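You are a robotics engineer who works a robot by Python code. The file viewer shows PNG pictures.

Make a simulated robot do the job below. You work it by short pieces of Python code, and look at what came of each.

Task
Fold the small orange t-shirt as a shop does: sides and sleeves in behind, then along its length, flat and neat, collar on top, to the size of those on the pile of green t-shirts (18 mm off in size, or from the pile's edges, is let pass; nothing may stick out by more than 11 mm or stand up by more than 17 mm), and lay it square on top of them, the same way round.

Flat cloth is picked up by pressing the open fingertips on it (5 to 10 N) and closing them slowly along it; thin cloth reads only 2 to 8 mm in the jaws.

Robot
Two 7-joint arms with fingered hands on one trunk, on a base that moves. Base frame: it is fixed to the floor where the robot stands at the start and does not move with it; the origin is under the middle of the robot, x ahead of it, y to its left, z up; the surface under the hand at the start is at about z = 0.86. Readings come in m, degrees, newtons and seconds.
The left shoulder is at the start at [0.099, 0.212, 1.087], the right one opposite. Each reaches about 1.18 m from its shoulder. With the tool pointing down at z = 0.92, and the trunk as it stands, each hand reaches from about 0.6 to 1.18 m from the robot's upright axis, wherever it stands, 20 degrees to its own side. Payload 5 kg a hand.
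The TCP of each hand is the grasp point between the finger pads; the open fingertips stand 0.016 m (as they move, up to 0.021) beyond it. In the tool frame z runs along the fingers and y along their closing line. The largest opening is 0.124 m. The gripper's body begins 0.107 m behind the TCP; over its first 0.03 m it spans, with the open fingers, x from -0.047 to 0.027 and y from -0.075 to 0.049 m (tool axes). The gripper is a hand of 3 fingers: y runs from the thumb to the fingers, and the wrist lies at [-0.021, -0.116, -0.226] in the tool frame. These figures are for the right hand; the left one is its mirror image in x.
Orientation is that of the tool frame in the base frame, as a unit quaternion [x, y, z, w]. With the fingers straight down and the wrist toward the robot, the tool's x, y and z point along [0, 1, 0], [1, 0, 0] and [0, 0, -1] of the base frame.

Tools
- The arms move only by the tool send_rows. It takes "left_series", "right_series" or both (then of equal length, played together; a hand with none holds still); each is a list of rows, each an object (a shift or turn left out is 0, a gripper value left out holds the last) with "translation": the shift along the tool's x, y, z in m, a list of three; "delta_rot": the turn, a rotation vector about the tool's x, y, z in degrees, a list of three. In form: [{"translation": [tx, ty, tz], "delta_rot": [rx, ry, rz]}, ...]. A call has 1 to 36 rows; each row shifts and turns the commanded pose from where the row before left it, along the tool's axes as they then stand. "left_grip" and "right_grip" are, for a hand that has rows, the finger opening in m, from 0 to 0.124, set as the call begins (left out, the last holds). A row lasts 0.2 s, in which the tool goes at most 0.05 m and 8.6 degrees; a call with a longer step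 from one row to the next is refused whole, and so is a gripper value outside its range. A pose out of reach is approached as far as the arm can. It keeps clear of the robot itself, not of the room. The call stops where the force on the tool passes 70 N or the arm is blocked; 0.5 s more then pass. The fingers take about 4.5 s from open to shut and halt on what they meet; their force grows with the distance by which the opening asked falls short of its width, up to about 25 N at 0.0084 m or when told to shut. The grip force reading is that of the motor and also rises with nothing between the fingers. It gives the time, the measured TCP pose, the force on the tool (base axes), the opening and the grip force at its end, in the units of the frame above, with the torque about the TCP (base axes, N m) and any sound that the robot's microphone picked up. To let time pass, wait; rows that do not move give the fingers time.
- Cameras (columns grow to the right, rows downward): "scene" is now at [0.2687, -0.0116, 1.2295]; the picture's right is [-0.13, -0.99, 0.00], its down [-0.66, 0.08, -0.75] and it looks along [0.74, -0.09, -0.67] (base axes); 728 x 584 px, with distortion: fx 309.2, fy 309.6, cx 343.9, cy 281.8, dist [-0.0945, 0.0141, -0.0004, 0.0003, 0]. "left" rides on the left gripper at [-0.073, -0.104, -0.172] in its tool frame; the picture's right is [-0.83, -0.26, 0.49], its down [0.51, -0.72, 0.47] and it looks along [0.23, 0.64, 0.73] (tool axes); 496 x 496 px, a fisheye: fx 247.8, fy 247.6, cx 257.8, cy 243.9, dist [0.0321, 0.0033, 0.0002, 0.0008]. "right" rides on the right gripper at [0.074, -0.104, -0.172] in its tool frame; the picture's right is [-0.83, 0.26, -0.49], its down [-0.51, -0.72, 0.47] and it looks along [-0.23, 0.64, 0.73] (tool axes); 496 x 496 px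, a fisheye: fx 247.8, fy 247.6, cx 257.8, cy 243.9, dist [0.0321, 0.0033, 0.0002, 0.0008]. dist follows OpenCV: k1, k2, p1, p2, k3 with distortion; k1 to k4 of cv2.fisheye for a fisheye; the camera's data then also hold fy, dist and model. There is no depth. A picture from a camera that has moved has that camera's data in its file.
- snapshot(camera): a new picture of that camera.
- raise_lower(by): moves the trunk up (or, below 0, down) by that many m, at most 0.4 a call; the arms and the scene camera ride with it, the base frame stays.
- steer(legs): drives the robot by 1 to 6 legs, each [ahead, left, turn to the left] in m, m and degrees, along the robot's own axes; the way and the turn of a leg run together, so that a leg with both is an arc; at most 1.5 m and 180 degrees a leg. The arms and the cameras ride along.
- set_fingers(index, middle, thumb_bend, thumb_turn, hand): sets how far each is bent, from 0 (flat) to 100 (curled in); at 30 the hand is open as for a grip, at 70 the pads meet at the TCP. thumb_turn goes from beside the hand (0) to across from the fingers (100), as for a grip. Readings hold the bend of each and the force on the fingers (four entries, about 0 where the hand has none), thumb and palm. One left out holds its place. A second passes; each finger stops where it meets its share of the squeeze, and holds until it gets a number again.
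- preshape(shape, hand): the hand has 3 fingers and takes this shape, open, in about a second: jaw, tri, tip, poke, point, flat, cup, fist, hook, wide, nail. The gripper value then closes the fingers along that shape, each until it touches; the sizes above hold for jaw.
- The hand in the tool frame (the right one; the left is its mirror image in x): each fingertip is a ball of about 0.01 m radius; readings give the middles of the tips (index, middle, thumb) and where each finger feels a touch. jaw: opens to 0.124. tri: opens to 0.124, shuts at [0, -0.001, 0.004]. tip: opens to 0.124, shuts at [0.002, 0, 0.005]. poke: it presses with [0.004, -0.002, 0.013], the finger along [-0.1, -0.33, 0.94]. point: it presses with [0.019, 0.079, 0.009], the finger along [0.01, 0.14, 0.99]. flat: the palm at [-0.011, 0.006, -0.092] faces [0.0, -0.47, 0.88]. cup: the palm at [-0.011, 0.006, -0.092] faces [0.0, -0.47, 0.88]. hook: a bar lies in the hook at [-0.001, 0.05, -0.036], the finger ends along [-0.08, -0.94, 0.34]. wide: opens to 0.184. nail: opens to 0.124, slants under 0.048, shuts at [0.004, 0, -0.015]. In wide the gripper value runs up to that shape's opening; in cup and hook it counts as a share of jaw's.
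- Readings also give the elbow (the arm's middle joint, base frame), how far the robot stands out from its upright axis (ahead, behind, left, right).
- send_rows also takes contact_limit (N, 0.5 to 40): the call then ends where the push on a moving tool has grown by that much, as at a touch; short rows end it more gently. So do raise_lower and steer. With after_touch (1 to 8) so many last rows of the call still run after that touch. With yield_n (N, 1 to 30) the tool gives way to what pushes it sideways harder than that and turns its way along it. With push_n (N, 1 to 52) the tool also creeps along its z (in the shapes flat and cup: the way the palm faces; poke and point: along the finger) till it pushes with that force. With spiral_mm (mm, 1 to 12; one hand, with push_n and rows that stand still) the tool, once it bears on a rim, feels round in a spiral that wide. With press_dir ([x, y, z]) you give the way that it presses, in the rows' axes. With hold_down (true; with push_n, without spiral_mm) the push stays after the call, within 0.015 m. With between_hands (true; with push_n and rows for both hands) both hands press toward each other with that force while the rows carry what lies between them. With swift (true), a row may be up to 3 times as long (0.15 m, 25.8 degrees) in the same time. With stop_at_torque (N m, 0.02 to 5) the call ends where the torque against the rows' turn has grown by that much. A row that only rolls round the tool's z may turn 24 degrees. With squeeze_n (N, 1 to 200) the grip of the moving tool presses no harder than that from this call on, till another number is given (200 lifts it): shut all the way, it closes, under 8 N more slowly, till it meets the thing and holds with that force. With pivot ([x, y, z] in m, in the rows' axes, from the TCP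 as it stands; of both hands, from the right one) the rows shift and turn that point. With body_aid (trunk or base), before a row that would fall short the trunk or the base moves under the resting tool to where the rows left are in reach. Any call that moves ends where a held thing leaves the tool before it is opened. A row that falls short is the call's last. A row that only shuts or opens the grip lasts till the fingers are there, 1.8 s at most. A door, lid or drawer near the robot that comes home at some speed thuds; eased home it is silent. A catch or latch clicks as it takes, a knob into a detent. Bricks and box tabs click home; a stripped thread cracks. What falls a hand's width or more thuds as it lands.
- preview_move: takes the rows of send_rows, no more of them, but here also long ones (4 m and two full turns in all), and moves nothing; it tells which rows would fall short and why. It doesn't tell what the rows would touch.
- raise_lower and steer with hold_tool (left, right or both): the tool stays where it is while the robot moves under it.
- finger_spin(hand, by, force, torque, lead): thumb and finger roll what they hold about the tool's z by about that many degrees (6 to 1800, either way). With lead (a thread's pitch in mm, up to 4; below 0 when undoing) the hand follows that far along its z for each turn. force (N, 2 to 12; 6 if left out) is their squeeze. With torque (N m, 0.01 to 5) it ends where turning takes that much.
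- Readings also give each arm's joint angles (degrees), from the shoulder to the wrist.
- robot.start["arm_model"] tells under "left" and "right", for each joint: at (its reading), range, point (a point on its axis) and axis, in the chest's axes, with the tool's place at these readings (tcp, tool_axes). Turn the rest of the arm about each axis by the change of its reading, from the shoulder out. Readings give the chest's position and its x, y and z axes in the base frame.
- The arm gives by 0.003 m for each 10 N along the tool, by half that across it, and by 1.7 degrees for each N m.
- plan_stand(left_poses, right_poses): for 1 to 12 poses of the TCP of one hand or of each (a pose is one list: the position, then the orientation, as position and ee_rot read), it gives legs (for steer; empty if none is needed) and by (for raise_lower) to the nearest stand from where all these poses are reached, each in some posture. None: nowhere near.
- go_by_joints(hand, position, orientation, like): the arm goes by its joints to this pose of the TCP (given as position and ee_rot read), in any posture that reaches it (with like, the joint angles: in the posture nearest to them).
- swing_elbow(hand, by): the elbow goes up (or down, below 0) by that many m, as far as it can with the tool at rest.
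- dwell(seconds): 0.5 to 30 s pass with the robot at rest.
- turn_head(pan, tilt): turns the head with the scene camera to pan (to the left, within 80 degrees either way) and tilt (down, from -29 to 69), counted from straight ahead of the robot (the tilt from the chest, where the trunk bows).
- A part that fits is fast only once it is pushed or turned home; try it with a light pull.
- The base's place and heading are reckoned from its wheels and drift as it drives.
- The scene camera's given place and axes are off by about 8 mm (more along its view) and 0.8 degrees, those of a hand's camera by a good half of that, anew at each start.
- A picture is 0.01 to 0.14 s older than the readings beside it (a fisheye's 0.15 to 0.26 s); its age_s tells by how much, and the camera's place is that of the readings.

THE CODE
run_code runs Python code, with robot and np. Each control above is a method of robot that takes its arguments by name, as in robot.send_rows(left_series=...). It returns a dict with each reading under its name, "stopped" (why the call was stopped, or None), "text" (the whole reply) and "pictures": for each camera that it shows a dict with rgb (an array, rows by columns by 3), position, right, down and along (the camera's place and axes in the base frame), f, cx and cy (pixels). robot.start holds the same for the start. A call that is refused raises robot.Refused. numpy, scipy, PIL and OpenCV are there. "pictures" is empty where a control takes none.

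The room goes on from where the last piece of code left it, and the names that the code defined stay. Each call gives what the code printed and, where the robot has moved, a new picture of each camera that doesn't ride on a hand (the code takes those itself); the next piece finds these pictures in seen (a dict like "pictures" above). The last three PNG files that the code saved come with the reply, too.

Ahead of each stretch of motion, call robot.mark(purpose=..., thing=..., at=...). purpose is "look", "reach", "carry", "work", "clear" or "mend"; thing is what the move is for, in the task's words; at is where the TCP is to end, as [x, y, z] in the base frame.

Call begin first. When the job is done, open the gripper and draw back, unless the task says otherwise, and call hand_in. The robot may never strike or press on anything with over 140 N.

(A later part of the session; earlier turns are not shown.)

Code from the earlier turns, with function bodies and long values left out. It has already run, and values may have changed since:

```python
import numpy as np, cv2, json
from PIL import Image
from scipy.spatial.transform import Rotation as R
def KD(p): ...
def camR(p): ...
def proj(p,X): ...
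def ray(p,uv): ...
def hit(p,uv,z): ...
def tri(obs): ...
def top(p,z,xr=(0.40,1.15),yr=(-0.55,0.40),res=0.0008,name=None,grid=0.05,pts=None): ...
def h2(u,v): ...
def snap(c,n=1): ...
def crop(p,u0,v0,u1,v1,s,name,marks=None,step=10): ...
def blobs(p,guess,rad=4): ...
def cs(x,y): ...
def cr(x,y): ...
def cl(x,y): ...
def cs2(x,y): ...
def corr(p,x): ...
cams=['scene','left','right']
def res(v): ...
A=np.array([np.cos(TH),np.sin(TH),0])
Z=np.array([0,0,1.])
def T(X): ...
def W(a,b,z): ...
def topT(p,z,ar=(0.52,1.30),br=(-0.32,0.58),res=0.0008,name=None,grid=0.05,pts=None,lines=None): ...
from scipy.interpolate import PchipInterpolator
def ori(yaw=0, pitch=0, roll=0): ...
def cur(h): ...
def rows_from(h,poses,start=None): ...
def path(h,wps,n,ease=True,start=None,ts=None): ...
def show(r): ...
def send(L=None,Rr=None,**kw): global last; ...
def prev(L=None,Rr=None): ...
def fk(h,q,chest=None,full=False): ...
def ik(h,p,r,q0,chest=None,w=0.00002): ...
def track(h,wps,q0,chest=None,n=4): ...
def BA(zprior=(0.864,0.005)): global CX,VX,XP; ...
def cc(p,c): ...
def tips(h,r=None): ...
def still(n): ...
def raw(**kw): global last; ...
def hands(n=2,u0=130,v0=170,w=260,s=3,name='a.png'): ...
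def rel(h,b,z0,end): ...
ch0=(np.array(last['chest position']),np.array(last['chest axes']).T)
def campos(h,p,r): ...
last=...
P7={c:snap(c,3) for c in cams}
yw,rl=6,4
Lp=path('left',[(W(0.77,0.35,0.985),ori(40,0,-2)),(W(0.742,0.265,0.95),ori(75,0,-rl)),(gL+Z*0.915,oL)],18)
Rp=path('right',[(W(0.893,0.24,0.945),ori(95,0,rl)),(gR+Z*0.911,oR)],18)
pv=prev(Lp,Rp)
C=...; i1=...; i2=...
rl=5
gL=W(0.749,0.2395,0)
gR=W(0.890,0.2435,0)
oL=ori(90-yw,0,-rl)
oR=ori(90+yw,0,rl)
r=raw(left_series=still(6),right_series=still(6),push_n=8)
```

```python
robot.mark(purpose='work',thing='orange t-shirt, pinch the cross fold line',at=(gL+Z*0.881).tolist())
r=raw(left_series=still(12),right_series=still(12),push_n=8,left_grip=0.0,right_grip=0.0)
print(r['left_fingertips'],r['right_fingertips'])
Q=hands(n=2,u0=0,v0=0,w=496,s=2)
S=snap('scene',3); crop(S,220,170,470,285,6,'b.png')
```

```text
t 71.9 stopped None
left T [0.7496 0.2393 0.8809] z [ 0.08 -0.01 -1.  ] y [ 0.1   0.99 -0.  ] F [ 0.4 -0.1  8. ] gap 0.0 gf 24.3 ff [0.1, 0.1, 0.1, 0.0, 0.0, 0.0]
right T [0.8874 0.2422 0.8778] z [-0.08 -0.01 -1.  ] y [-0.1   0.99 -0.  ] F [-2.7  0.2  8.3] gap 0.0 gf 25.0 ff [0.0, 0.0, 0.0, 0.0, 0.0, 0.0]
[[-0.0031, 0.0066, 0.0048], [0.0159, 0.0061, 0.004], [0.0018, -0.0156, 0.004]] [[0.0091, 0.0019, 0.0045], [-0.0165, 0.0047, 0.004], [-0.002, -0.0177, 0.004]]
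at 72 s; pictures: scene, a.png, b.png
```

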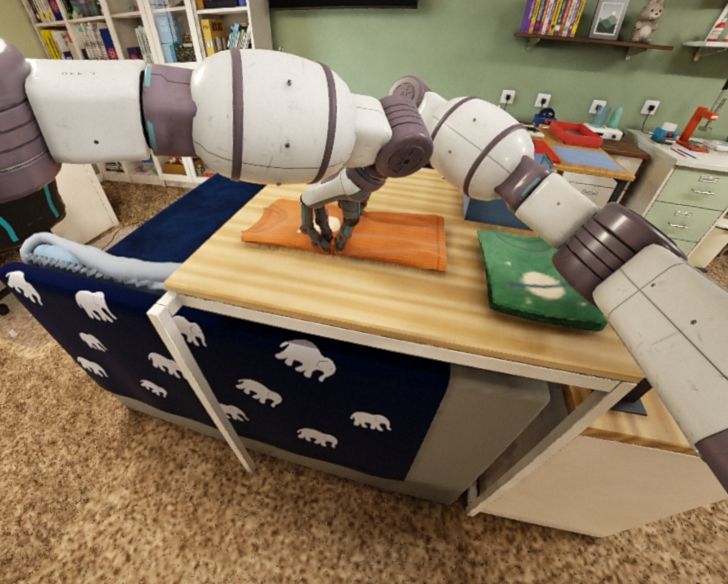

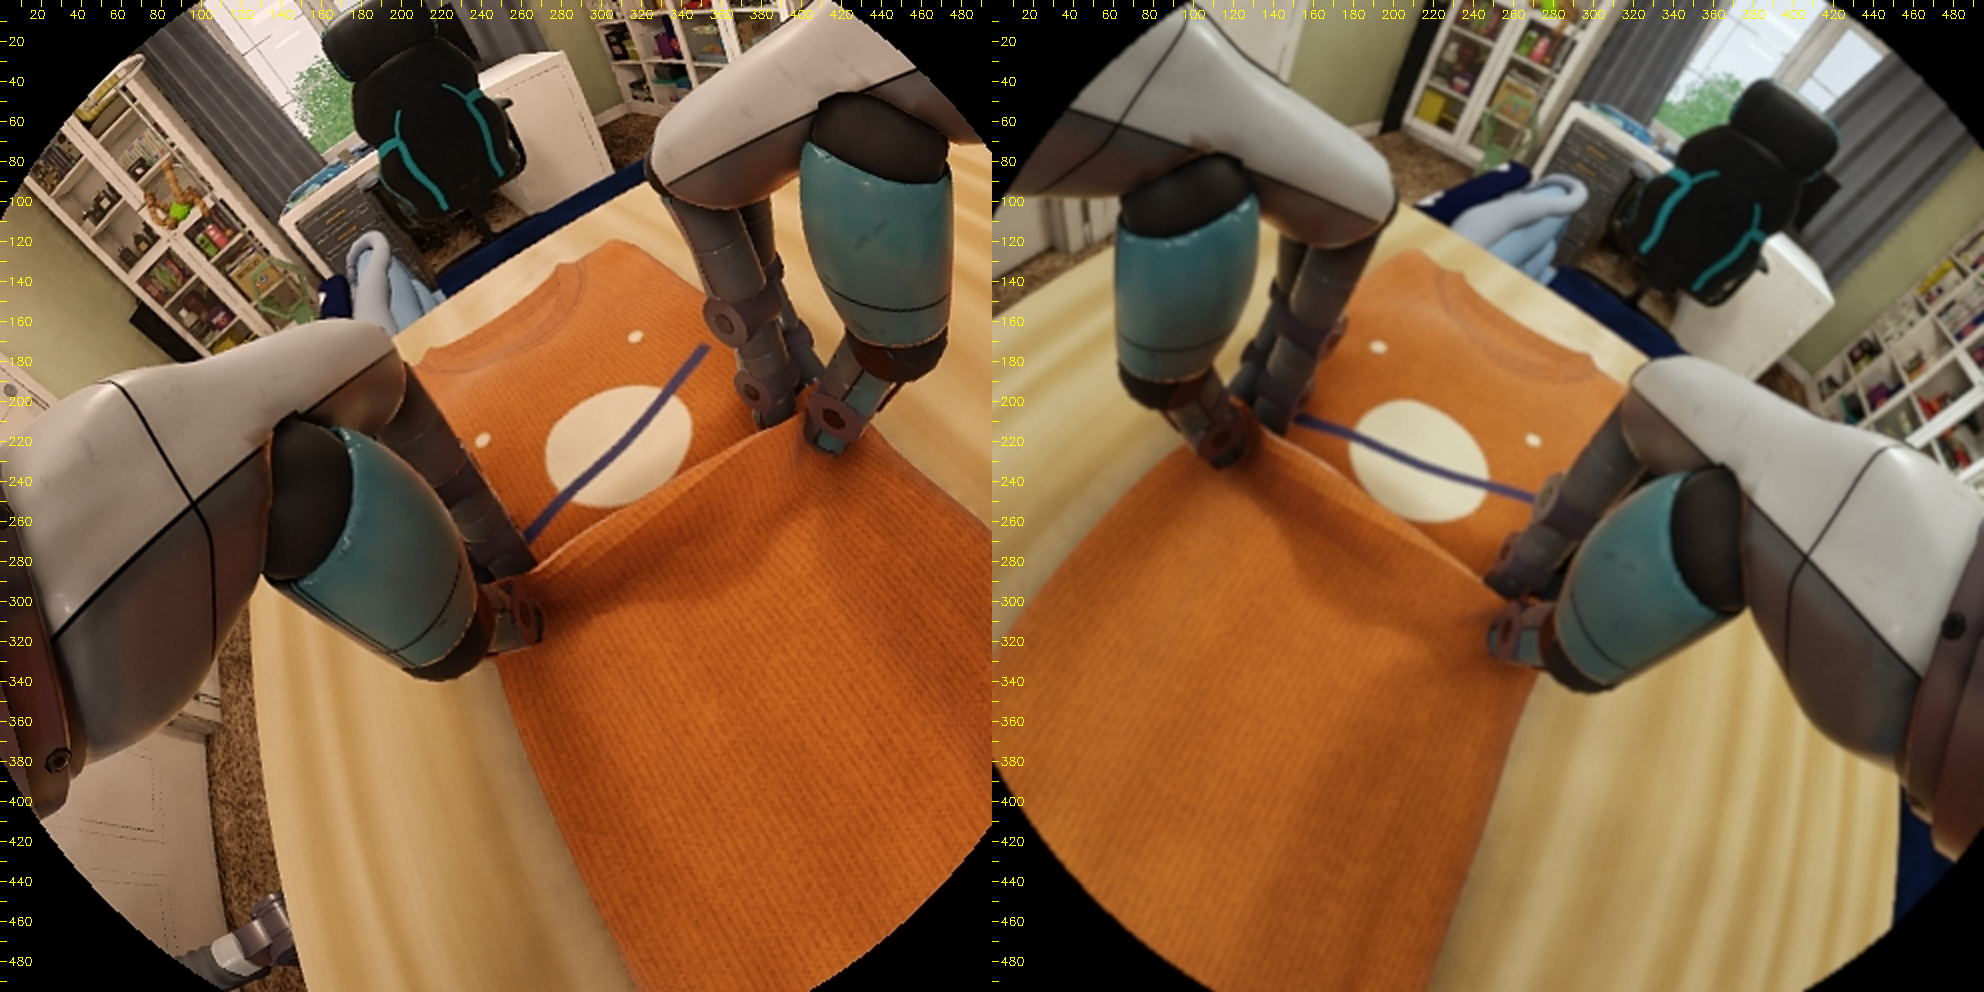

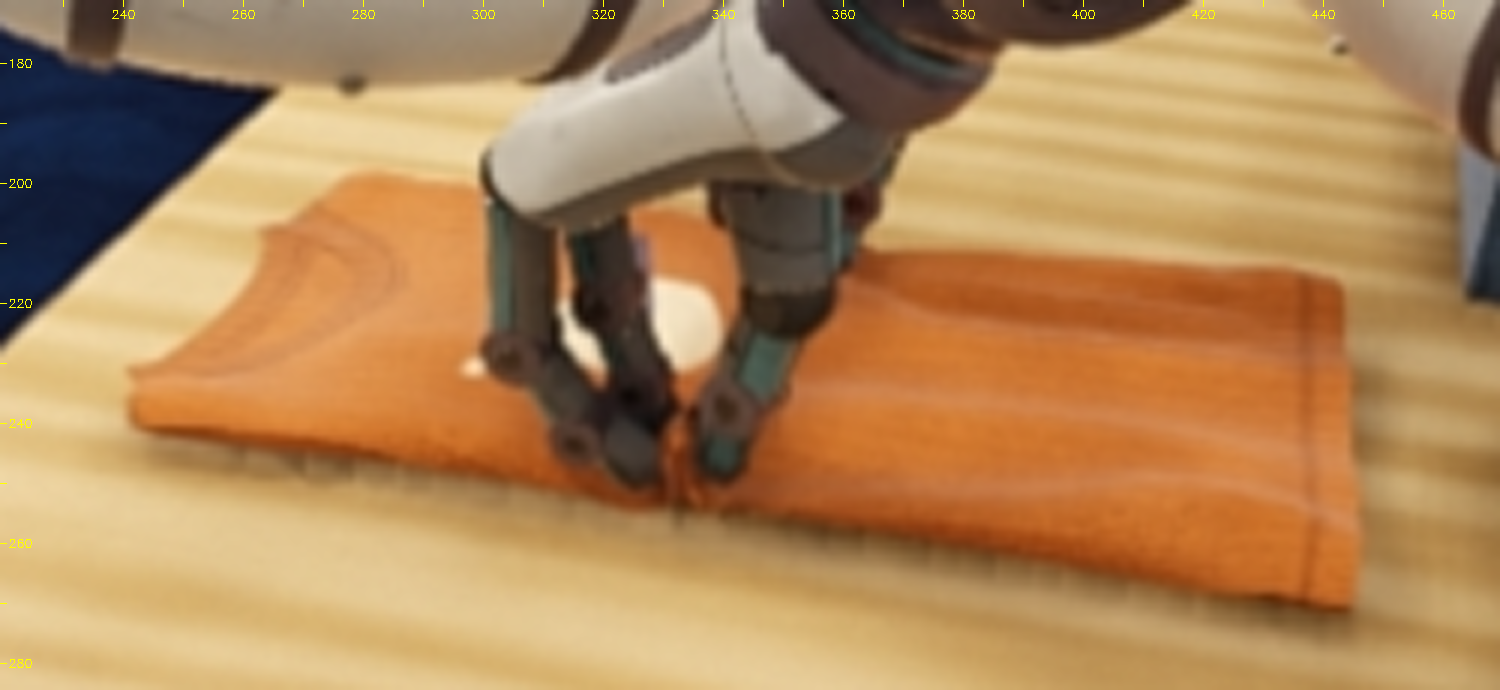

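```python
HS=0.070
def pair(a,b,z,yaw,pit,sy=6,sr=5,hs=None):
    hs=hs or HS
    Rp=ori(yaw,pit); x=Rp.apply([1,0,0]); c=W(a,b,z)
    return ((c+hs*x+Z*0.0015,Rp*R.from_rotvec([0,0,np.radians(sy)])*R.from_rotvec([0,np.radians(-sr),0])),
            (c-hs*x-Z*0.0015,Rp*R.from_rotvec([0,0,np.radians(-sy)])*R.from_rotvec([0,np.radians(sr),0])))
l,r_=pair(0.819,0.241,0.8795,90,0); print(T(l[0]),T(r_[0]),np.degrees((l[1].inv()*oL).magnitude()),np.degrees((r_[1].inv()*oR).magnitude()))
key=[(0.819,0.241,1.15,90,0),(0.85,0.05,1.17,45,0),(0.895,-0.133,1.17,3,0),(0.80,-0.138,1.06,3,25),(0.70,-0.143,0.96,3,35),(0.645,-0.146,0.93,3,35)]
PP=[pair(*k) for k in key]
f=lambda w:[float(v) for v in np.r_[w[0],w[1].as_quat()]]
print(robot.plan_stand(left_poses=[f(p[0]) for p in PP],right_poses=[f(p[1]) for p in PP]))
qL=np.array(last['left_joint angles']); qR=np.array(last['right_joint angles'])
for dz in [0.2,0.26]:
    ch=(ch0[0]+Z*dz,ch0[1]); print('dz',dz)
    track('left',[p[0] for p in PP],qL,ch); track('right',[p[1] for p in PP],qR,ch)
```

```text
[0.749 0.241 0.881] [0.889 0.241 0.878] 2.2315325567298764e-14 6.368118290743331e-15
{'stopped': None, 'text': 'legs: [[0.3, 0.075, 0.0], [0.0, 0.0, -30.0]]\nby: 0.2', 'legs': [[0.3, 0.075, 0.0], [0.0, 0.0, -30.0]], 'by': 0.2, 'pictures': {}}
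dz 0.2
left [0.75 0.24 1.15] [ 150.   10. -109.   91.   85. -100.  138.] 0.0 elbow [0.4  0.45 1.47]
left [0.8  0.1  1.17] [ 150.    5. -105.   90.   76.  -81.  105.] 0.0 elbow [0.42 0.41 1.47]
left [ 0.89 -0.06  1.17] [141.  -9. -97.  65.  80. -61.  57.] 0.0 elbow [0.47 0.3  1.4 ]
left [ 0.8  -0.07  1.06] [ 135.   -0. -106.  100.   29.  -65.   99.] 0.0 elbow [0.47 0.38 1.34]
left [ 0.7  -0.07  0.96] [ 126.   -2. -116.  113.    5.  -82.  113.] 0.0 elbow [0.47 0.37 1.26]
left [ 0.64 -0.08  0.93] [ 123.   -3. -119.  117.    2.  -89.  115.] 0.0 elbow [0.47 0.36 1.24]
right [0.89 0.24 1.15] [117.  27. -57.  62.  97. -86. -40.] 0.0 elbow [ 0.65 -0.17  1.23]
right [0.9  0.   1.17] [110.  57. -53.  91.  85. -76.   2.] 0.0 elbow [ 0.57 -0.41  1.23]
right [ 0.9  -0.2   1.17] [106.  77. -53. 102.  71. -75.  37.] 0.0 elbow [ 0.47 -0.53  1.26]
right [ 0.8  -0.21  1.06] [ 94.  97. -70. 129.  23. -44.  80.] 0.0 elbow [ 0.34 -0.61  1.31]
right [ 0.7  -0.21  0.96] [ 88. 100. -91. 138. -26. -53. 115.] 0.0 elbow [ 0.32 -0.61  1.31]
right [ 0.65 -0.22  0.93] [ 85. 100. -98. 141. -37. -59. 120.] 0.0 elbow [ 0.32 -0.62  1.31]
dz 0.26
left [0.75 0.24 1.15] [ 144.   10. -109.   92.   80. -100.  141.] 0.0 elbow [0.41 0.46 1.48]
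left [0.8  0.1  1.17] [ 145.    5. -106.   91.   71.  -80.  108.] 0.0 elbow [0.43 0.41 1.49]
left [ 0.89 -0.06  1.17] [137.  -9. -99.  67.  76. -59.  60.] 0.0 elbow [0.48 0.31 1.43]
left [ 0.8  -0.07  1.06] [ 129.   -1. -108.   99.   23.  -66.  101.] 0.0 elbow [0.47 0.38 1.35]
left [ 0.7  -0.07  0.96] [ 119.   -2. -118.  109.   -1.  -81.  113.] 0.0 elbow [0.47 0.37 1.27]
left [ 0.64 -0.08  0.93] [ 116.   -2. -121.  113.   -4.  -88.  115.] 0.0 elbow [0.46 0.36 1.24]
right [0.89 0.24 1.15] [113.  28. -58.  63.  96. -83. -42.] 0.0 elbow [ 0.64 -0.18  1.26]
right [0.9  0.   1.17] [105.  58. -54.  92.  83. -71.   2.] 0.0 elbow [ 0.56 -0.42  1.26]
right [ 0.9  -0.2   1.17] [ 99.  78. -53. 103.  69. -69.  39.] 0.0 elbow [ 0.46 -0.54  1.31]
right [ 0.8  -0.21  1.06] [ 86.  95. -70. 127.  12. -43.  89.] 0.0 elbow [ 0.36 -0.6   1.36]
right [ 0.7  -0.21  0.96] [ 77.  94. -88. 134. -34. -56. 121.] 0.0 elbow [ 0.35 -0.6   1.35]
right [ 0.65 -0.22  0.93] [ 73.  94. -93. 136. -43. -63. 125.] 0.0 elbow [ 0.35 -0.6   1.34]
at 72 s; pictures: scene
```

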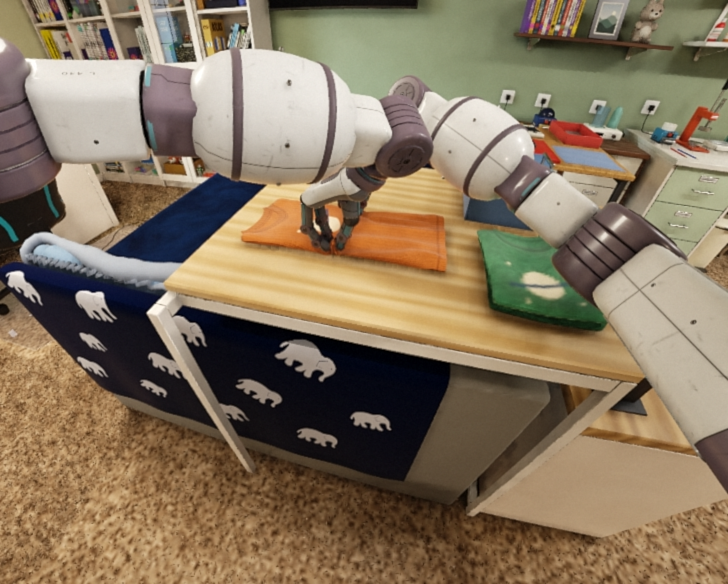

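```python
def pv_keys(key,**k):
    PP=[pair(*q,**k) for q in key]
    r=robot.preview_move(left_series=rows_from('left',[p[0] for p in PP]),right_series=rows_from('right',[p[1] for p in PP]))
    print([l for l in r['text'].split('\n') if 'fingertips' not in l])
for pit in [10,20,35]:
    key=[(0.819,0.241,1.0,90,0),(0.819,0.241,1.15,90,0),(0.83,0.15,1.17,65,0),(0.85,0.05,1.17,40,0),(0.895,-0.133,1.17,3,0),(0.80,-0.138,1.06,3,pit*0.7),(0.74,-0.141,1.0,3,pit),(0.70,-0.143,0.96,3,pit),(0.645,-0.146,0.93,3,pit)]
    pv_keys(key)
PP=[pair(*k) for k in key]
print(robot.plan_stand(left_poses=[f(p[0]) for p in PP[4:]],right_poses=[f(p[1]) for p in PP[4:]]))
print(robot.plan_stand(left_poses=[f(p[0]) for p in PP[6:]],right_poses=[f(p[1]) for p in PP[6:]]))
for turn,back in [(-26,0),(-30,0.03)]:
    Rz=R.from_rotvec(Z*np.radians(turn)).as_matrix(); ch=(Rz@(ch0[0]-[back,0,0]),Rz@ch0[1]); print('turn',turn)
    ql,_=ik('left',*PP[4][0],np.array([140,10,-80,70,70,-85,50.]),ch); qr,_=ik('right',*PP[4][1],np.array([130,55,-60,85,75,-90,40.]),ch)
    track('left',[p[0] for p in PP[4:]],ql,ch); track('right',[p[1] for p in PP[4:]],qr,ch)
```

```text
['every row is in reach']
['right hand would fall short: row 9 (row 9: joint 4 at its end (1 is at the shoulder); short by 0.033 m and 0.0 degrees; the last pose is in reach with the trunk moved by 0.15 m; with body_aid the robot looks for a place from which the rows are in reach)']
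['right hand would fall short: row 8, 9 (row 8: joint 4 at its end (1 is at the shoulder); short by 0.018 m and 0.0 degrees; the last pose is in reach with the trunk moved by 0.15 m; with body_aid the robot looks for a place from which the rows are in reach)']
{'stopped': None, 'text': 'legs: [[0.075, 0.0, 0.0], [0.0, 0.0, -15.0]]\nby: 0.2', 'legs': [[0.075, 0.0, 0.0], [0.0, 0.0, -15.0]], 'by': 0.2, 'pictures': {}}
{'stopped': None, 'text': 'legs: []\nby: 0.2', 'legs': [], 'by': 0.2, 'pictures': {}}
turn -26
left [ 0.89 -0.06  1.17] [142.  22. -76.  77.  72. -88.  55.] 0.0 elbow [0.56 0.33 1.22]
left [ 0.8  -0.07  1.06] [135.  33. -83. 115.  41. -86.  82.] 0.0 elbow [0.54 0.41 1.15]
left [ 0.74 -0.07  1.  ] [131.  34. -90. 128.  23. -93.  92.] 0.0 elbow [0.54 0.41 1.12]
left [ 0.7  -0.07  0.96] [128.  33. -92. 133.  19. -98.  96.] 0.0 elbow [0.55 0.4  1.1 ]
left [ 0.64 -0.08  0.93] [ 138.   28. -107.  139.   22. -102.  111.] 0.0 elbow [0.56 0.37 1.17]
right [ 0.9  -0.2   1.17] [134.  33. -63.  76.  74. -87.  29.] 0.0 elbow [ 0.48 -0.48  1.16]
right [ 0.8  -0.21  1.06] [117.  53. -62. 116.  51. -67.  50.] 0.0 elbow [ 0.37 -0.6   1.05]
right [ 0.74 -0.21  1.  ] [106.  62. -61. 131.  30. -60.  62.] 0.0 elbow [ 0.3  -0.64  1.01]
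right [ 0.7  -0.21  0.96] [101.  66. -62. 137.  24. -60.  67.] 0.0 elbow [ 0.27 -0.65  1.  ]
right [ 0.65 -0.22  0.93] [ 96.  71. -63. 144.  18. -60.  72.] 0.0 elbow [ 0.23 -0.67  1.  ]
turn -30
left [ 0.89 -0.06  1.17] [142.  25. -77.  74.  71. -88.  53.] 0.0 elbow [0.54 0.32 1.22]
left [ 0.8  -0.07  1.06] [135.  37. -83. 113.  41. -85.  80.] 0.0 elbow [0.53 0.41 1.15]
left [ 0.74 -0.07  1.  ] [130.  38. -89. 127.  23. -91.  90.] 0.0 elbow [0.53 0.41 1.11]
left [ 0.7  -0.07  0.96] [127.  38. -92. 132.  18. -96.  94.] 0.0 elbow [0.53 0.41 1.09]
left [ 0.64 -0.08  0.93] [ 131.   35. -100.  138.   18. -102.  103.] 0.0 elbow [0.54 0.39 1.11]
right [ 0.9  -0.2   1.17] [135.  24. -64.  66.  74. -85.  24.] 0.0 elbow [ 0.45 -0.45  1.17]
right [ 0.8  -0.21  1.06] [118.  46. -62. 109.  50. -66.  46.] 0.0 elbow [ 0.35 -0.58  1.05]
right [ 0.74 -0.21  1.  ] [106.  54. -62. 125.  31. -59.  58.] 0.0 elbow [ 0.28 -0.62  0.99]
right [ 0.7  -0.21  0.96] [101.  57. -62. 130.  25. -59.  62.] 0.0 elbow [ 0.25 -0.64  0.98]
right [ 0.65 -0.22  0.93] [ 96.  62. -62. 138.  20. -59.  66.] 0.0 elbow [ 0.21 -0.65  0.97]
at 72 s; pictures: scene
```

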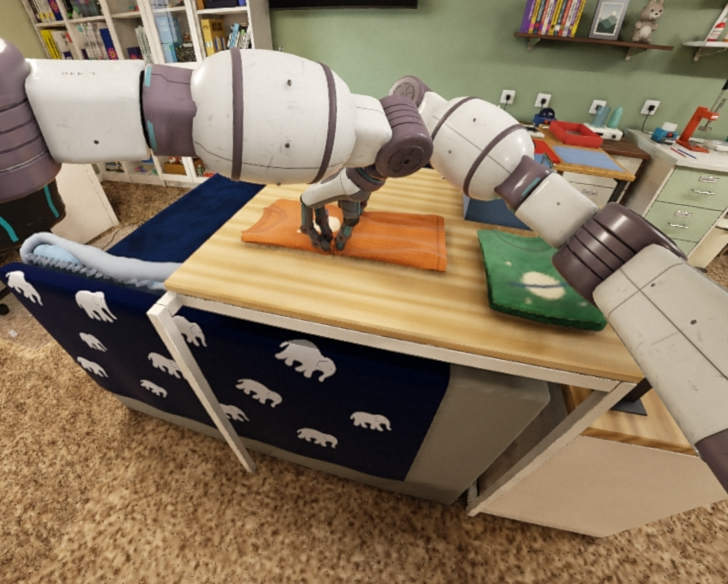

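```python
def pairpath(keys,n,start,ease=True,**k):
    K=np.array([start]+list(keys),float); d=np.linalg.norm(np.diff(K[:,:3],axis=0),axis=1)+0.2*np.radians(np.linalg.norm(np.diff(K[:,3:],axis=0),axis=1))+1e-6
    t=np.r_[0,np.cumsum(d)]/d.sum(); u=np.arange(1,n+1)/n
    if ease: u=0.5*u+0.5*(3*u**2-2*u**3)
    PP=[pair(*q,**k) for q in PchipInterpolator(t,K)(np.clip(u,0,t[-1]))]
    return [p[0] for p in PP],[p[1] for p in PP]
st=(0.819,0.241,0.8795,90,0)
robot.mark(purpose='work',thing='orange t-shirt, fold along its length',at=W(0.749,0.241,1.16).tolist())
nx=(0.819,0.241,0.96,90,0)
r=send(*pairpath([nx],7,st)); st=nx
Q=hands(n=2,u0=0,v0=0,w=496,s=2)
S=snap('scene',3); crop(S,220,150,470,285,6,'b.png')
```

```text
t 74.0 stopped None
left T [0.7497 0.2415 0.9568] z [ 0.09 -0.01 -1.  ] y [0.1  0.99 0.  ] F [ 0.6 -0.1 -0.1] gap 0.0 gf 24.7 ff [0.1, 0.1, 0.0, 0.0, 0.0, 0.0]
right T [0.891  0.2403 0.9527] z [-0.09 -0.01 -1.  ] y [-0.11  0.99  0.  ] F [-0.4  0.2 -0.6] gap 0.0 gf 25.1 ff [0.0, 0.1, 0.1, 0.0, 0.0, 0.0]
at 74 s; pictures: scene, a.png, b.png
```

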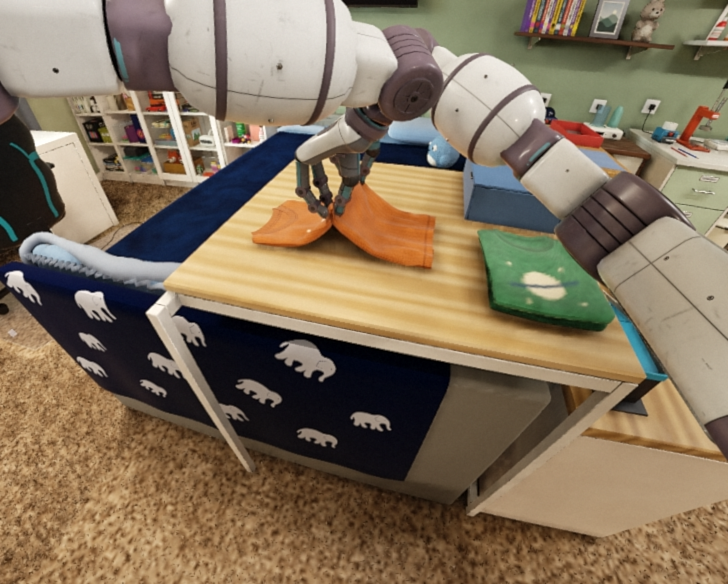

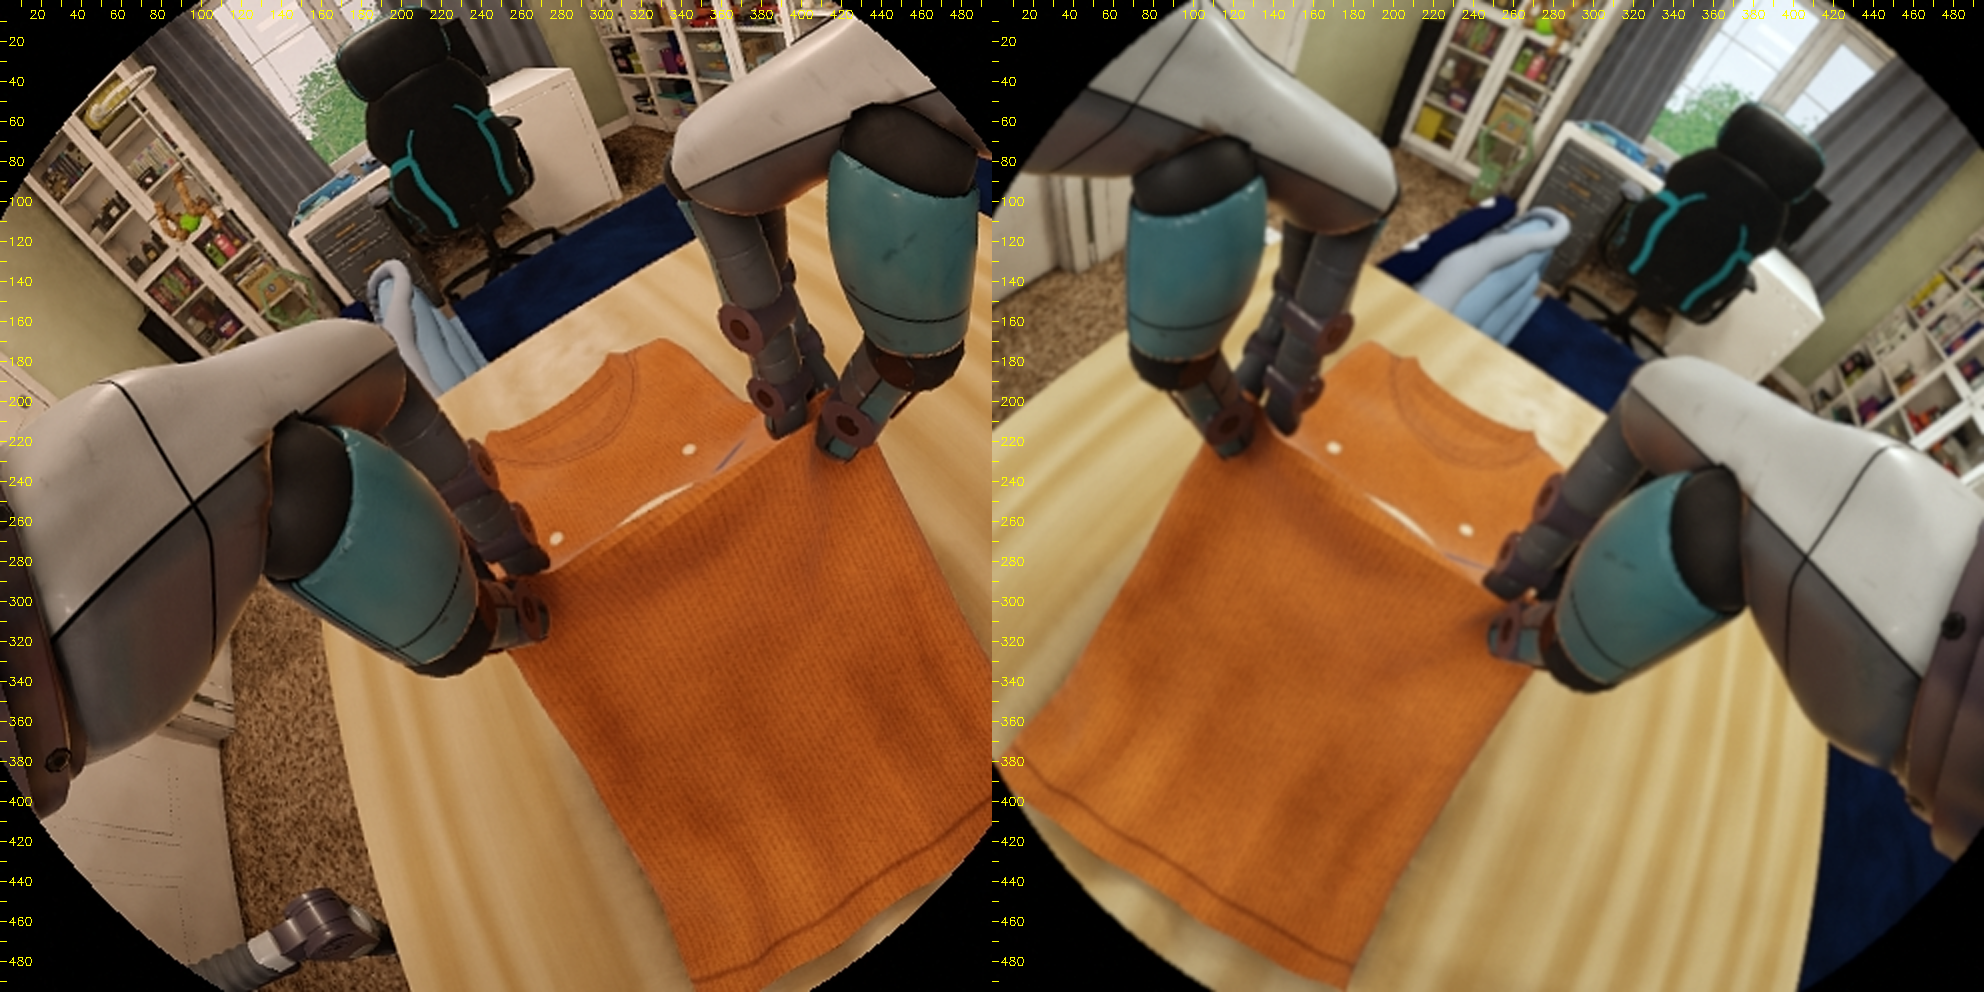

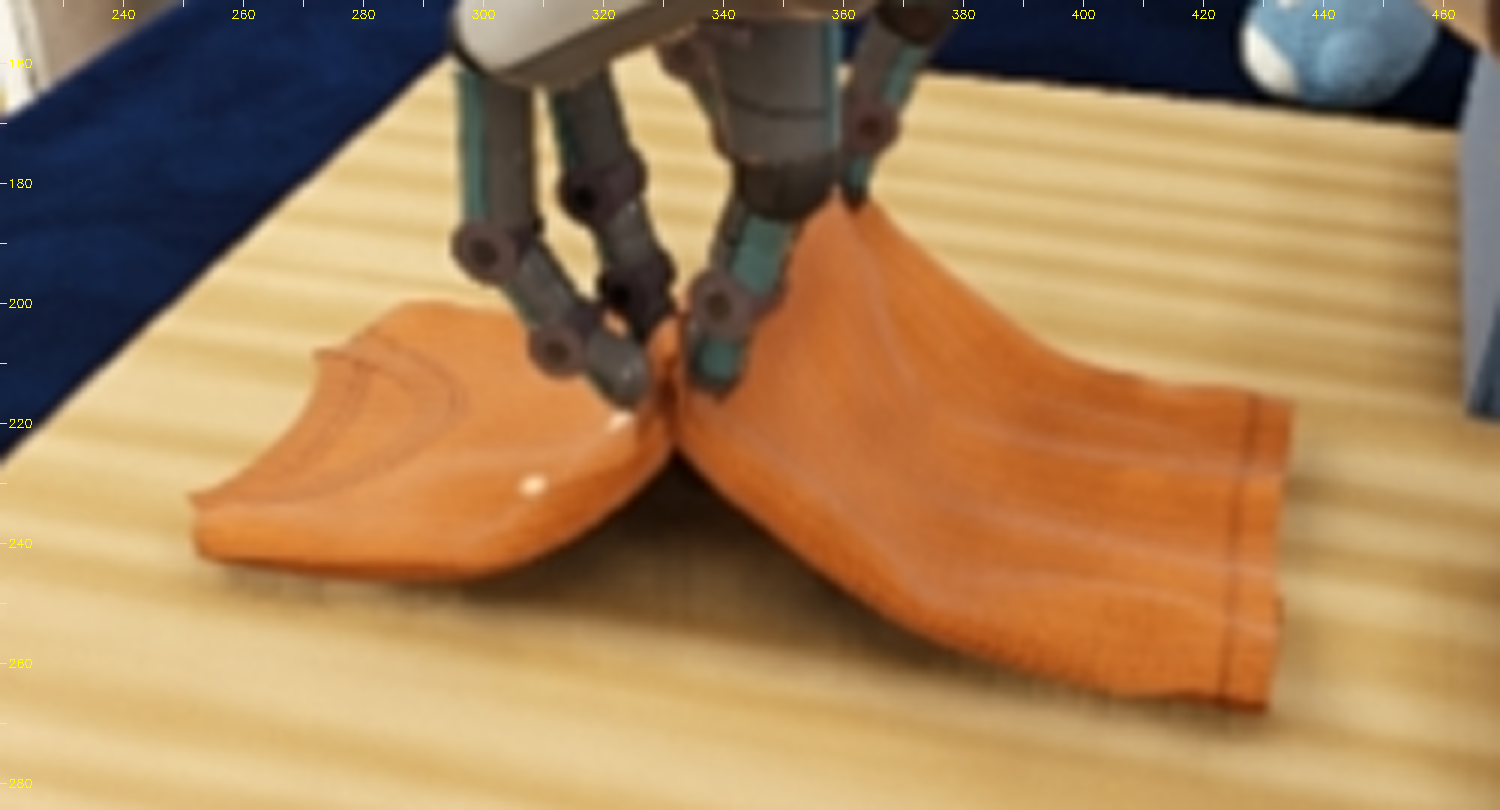

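```python
nx=(0.819,0.241,1.15,90,0)
L,Rr=pairpath([nx],16,st); pv=prev(L,Rr)
if 'short' not in pv['text']:
    r=send(L,Rr); st=nx; print(r['left_joint angles'],r['right_joint angles'])
    Q=hands(n=2,u0=0,v0=0,w=496,s=2)
    S=snap('scene',3); crop(S,240,70,440,270,5,'b.png')
```

```text
every row is in reach
left fingertips at the last pose, as now bent (base frame): [[0.796, -0.059, 1.146], [0.774, -0.046, 1.146], [0.778, -0.074, 1.147]]
right fingertips at the last pose, as now bent (base frame): [[0.907, -0.107, 1.145], [0.933, -0.111, 1.143], [0.912, -0.129, 1.145]]
t 77.6 stopped None
left T [0.7489 0.241  1.1522] z [ 0.08 -0.01 -1.  ] y [0.11 0.99 0.  ] F [-0.2  0.4 -0.4] gap 0.0 gf 24.6 ff [0.0, 0.1, 0.1, 0.1, 0.0, 0.0]
right T [0.8894 0.2423 1.1486] z [-0.09 -0.01 -1.  ] y [-0.1   0.99  0.  ] F [-0.2  0.3 -1. ] gap 0.0 gf 24.8 ff [0.0, 0.0, 0.0, 0.0, 0.0, 0.1]
[157.1, 9.7, -97.2, 80.1, 87.4, -113.5, 124.7] [132.4, 20.5, -55.0, 47.2, 98.7, -97.5, -38.7]
at 78 s; pictures: scene, a.png, b.png
```

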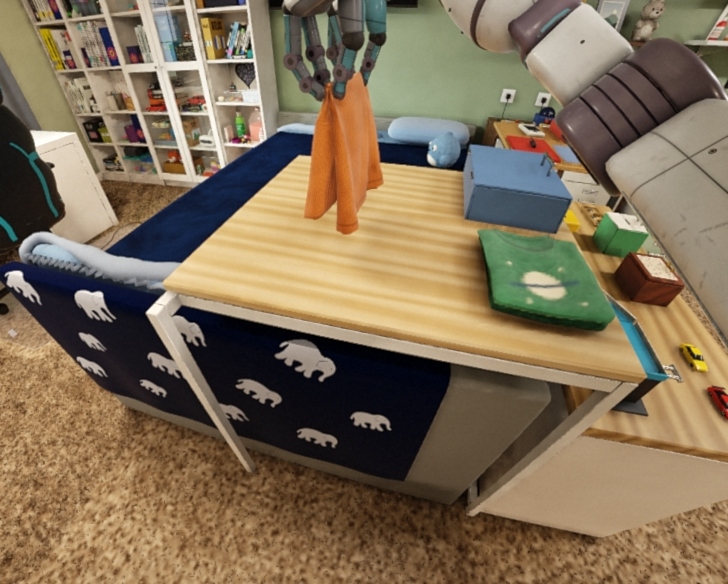

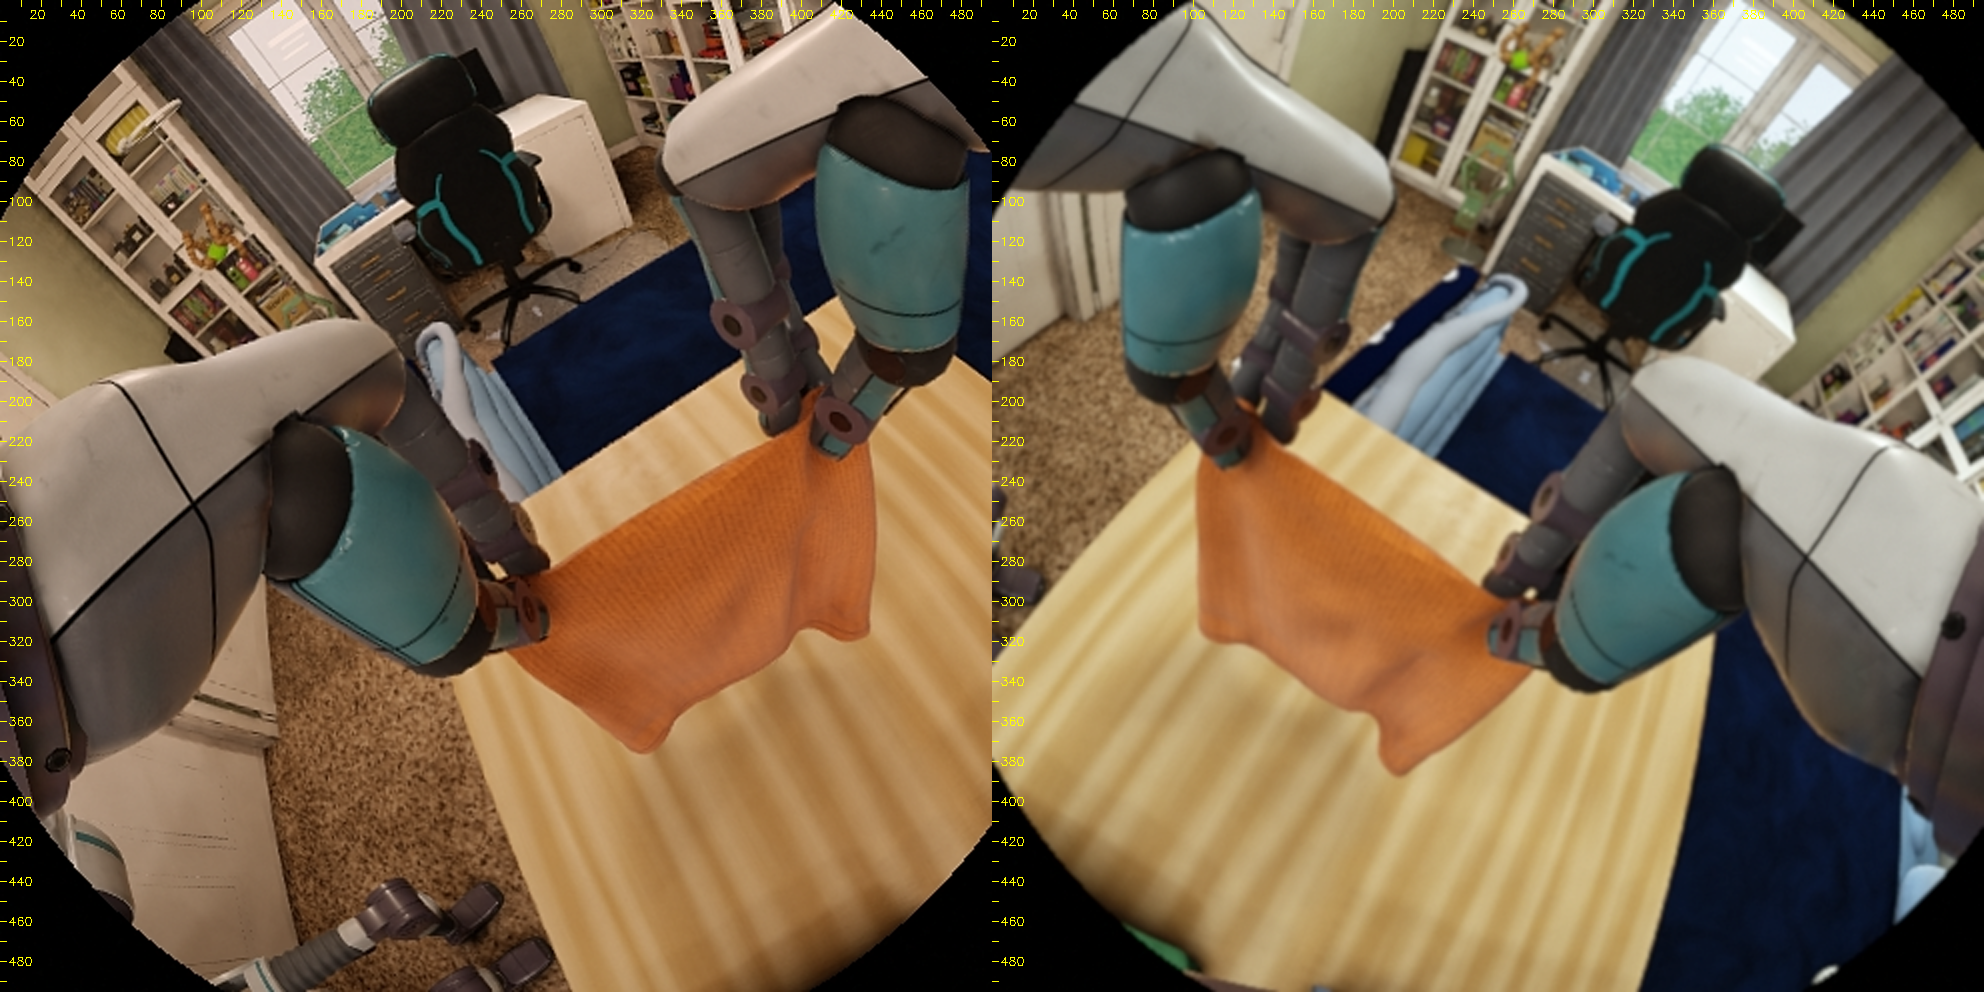

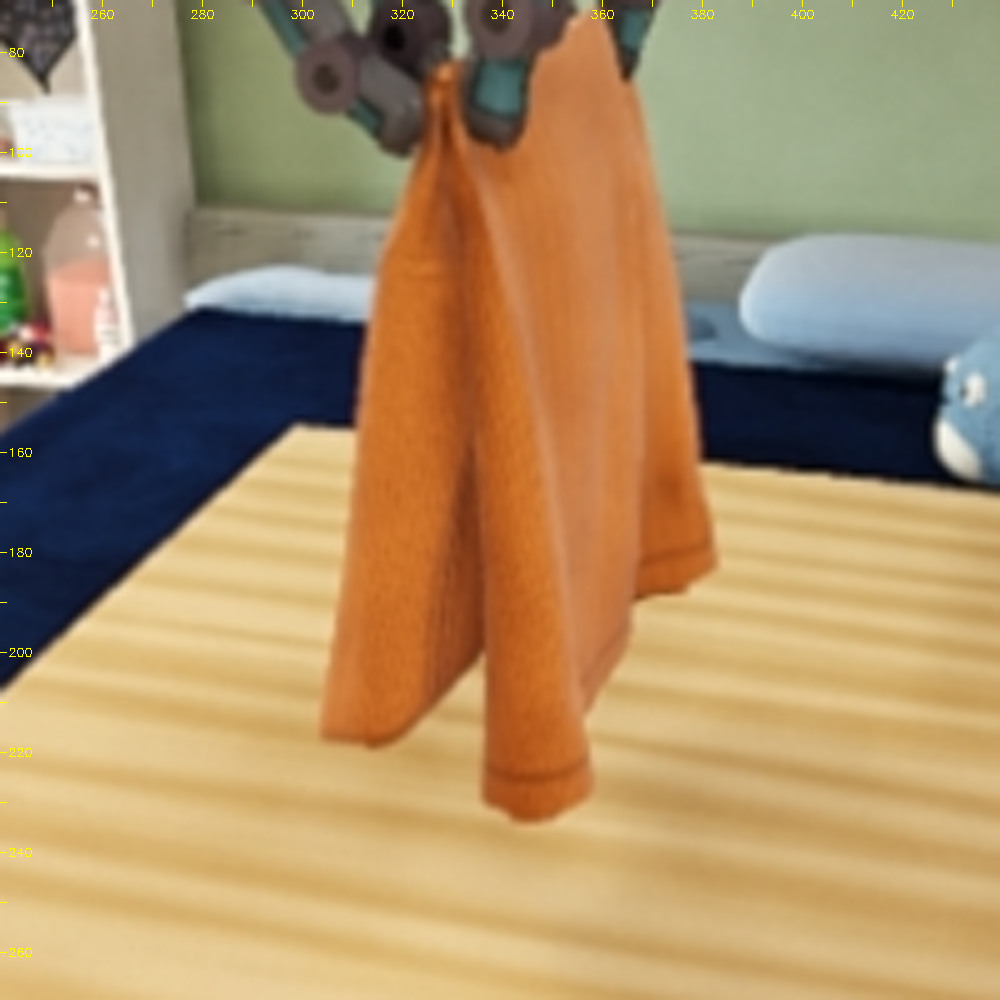

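```python
P9=dict(Q); P9['scene']=S; C={c:cc(P9[c],c) for c in cams}
for k,o in {'hem near':[('left',h2(648,752)),('right',h2(1215-992,640)),('scene',(355,230))],'hem far':[('left',h2(866,636)),('right',h2(1400-992,775)),('scene',(382.5,182))]}.items():
    X,e=tri([(C[c],uv) for c,uv in o]); print(k,T(X).round(4),e)
def ata(p,uv,a):
    d=ray(p,uv); t=(a-p['position']@A)/(d@A); return T(p['position']+d*t[:,None])
print(ata(C['scene'],[(345.5,233.5),(336,229),(358,226),(304,217),(315,218.5),(328,82),(322,100),(339,99)],0.726).round(3))
print(ata(C['scene'],[(304,217)],0.76).round(3))
```

```text
hem near [0.7389 0.1917 0.9194] [array([ 0.8, -5.7]), array([-4.4,  0.5]), array([1.2, 0.4])]
hem far [0.9177 0.1716 0.9427] [array([-1.2, -5.1]), array([-3.4,  2.3]), array([0.7, 0.2])]
[[0.726 0.209 0.918]
 [0.726 0.227 0.924]
 [0.726 0.186 0.937]
 [0.726 0.289 0.941]
 [0.726 0.267 0.941]
 [0.726 0.235 1.163]
 [0.726 0.245 1.139]
 [0.726 0.22  1.142]]
[[0.76  0.303 0.92 ]]
at 78 s; pictures: none, as the robot has not moved
```

```python
keys=[(0.80,0.13,1.162,57,0),(0.82,-0.02,1.168,21,0),(0.86,-0.11,1.165,5,2),(0.895,-0.131,1.15,3,5)]
L,Rr=pairpath(keys,28,st)
robot.mark(purpose='carry',thing='orange t-shirt, to the pile of green t-shirts',at=L[-1][0].tolist())
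pv=prev(L,Rr)
if 'short' not in pv['text']:
    r=send(L,Rr); st=keys[-1]; print(r['left_joint angles'],r['right_joint angles'],r['chest position'])
    Q=hands(n=2,u0=0,v0=0,w=496,s=2)
    S=snap('scene',3); crop(S,430,80,680,350,4,'b.png')
```

```text
every row is in reach
left fingertips at the last pose, as now bent (base frame): [[0.805, -0.404, 1.147], [0.817, -0.382, 1.147], [0.789, -0.387, 1.146]]
right fingertips at the last pose, as now bent (base frame): [[0.762, -0.518, 1.146], [0.76, -0.544, 1.146], [0.741, -0.524, 1.145]]
t 84.5 stopped None
left T [ 0.8919 -0.0611  1.1518] z [ 0.08 -0.08 -0.99] y [ 1.   -0.05  0.09] F [-0.5 -1.2 -0.3] gap 0.0 gf 25.1 ff [0.0, 0.0, 0.0, 0.1, 0.1, 0.1]
right T [ 0.8998 -0.2023  1.1502] z [ 0.08  0.09 -0.99] y [0.98 0.16 0.09] F [ 0.3  1.6 -0.8] gap 0.0 gf 25.0 ff [0.0, 0.0, 0.0, 0.0, 0.1, 0.0]
[147.7, -9.6, -84.5, 59.3, 79.4, -70.3, 50.3] [126.0, 71.9, -54.8, 96.3, 72.2, -87.9, 33.5] [0.0827, -0.0004, 1.0987]
at 86 s; pictures: scene, a.png, b.png
```

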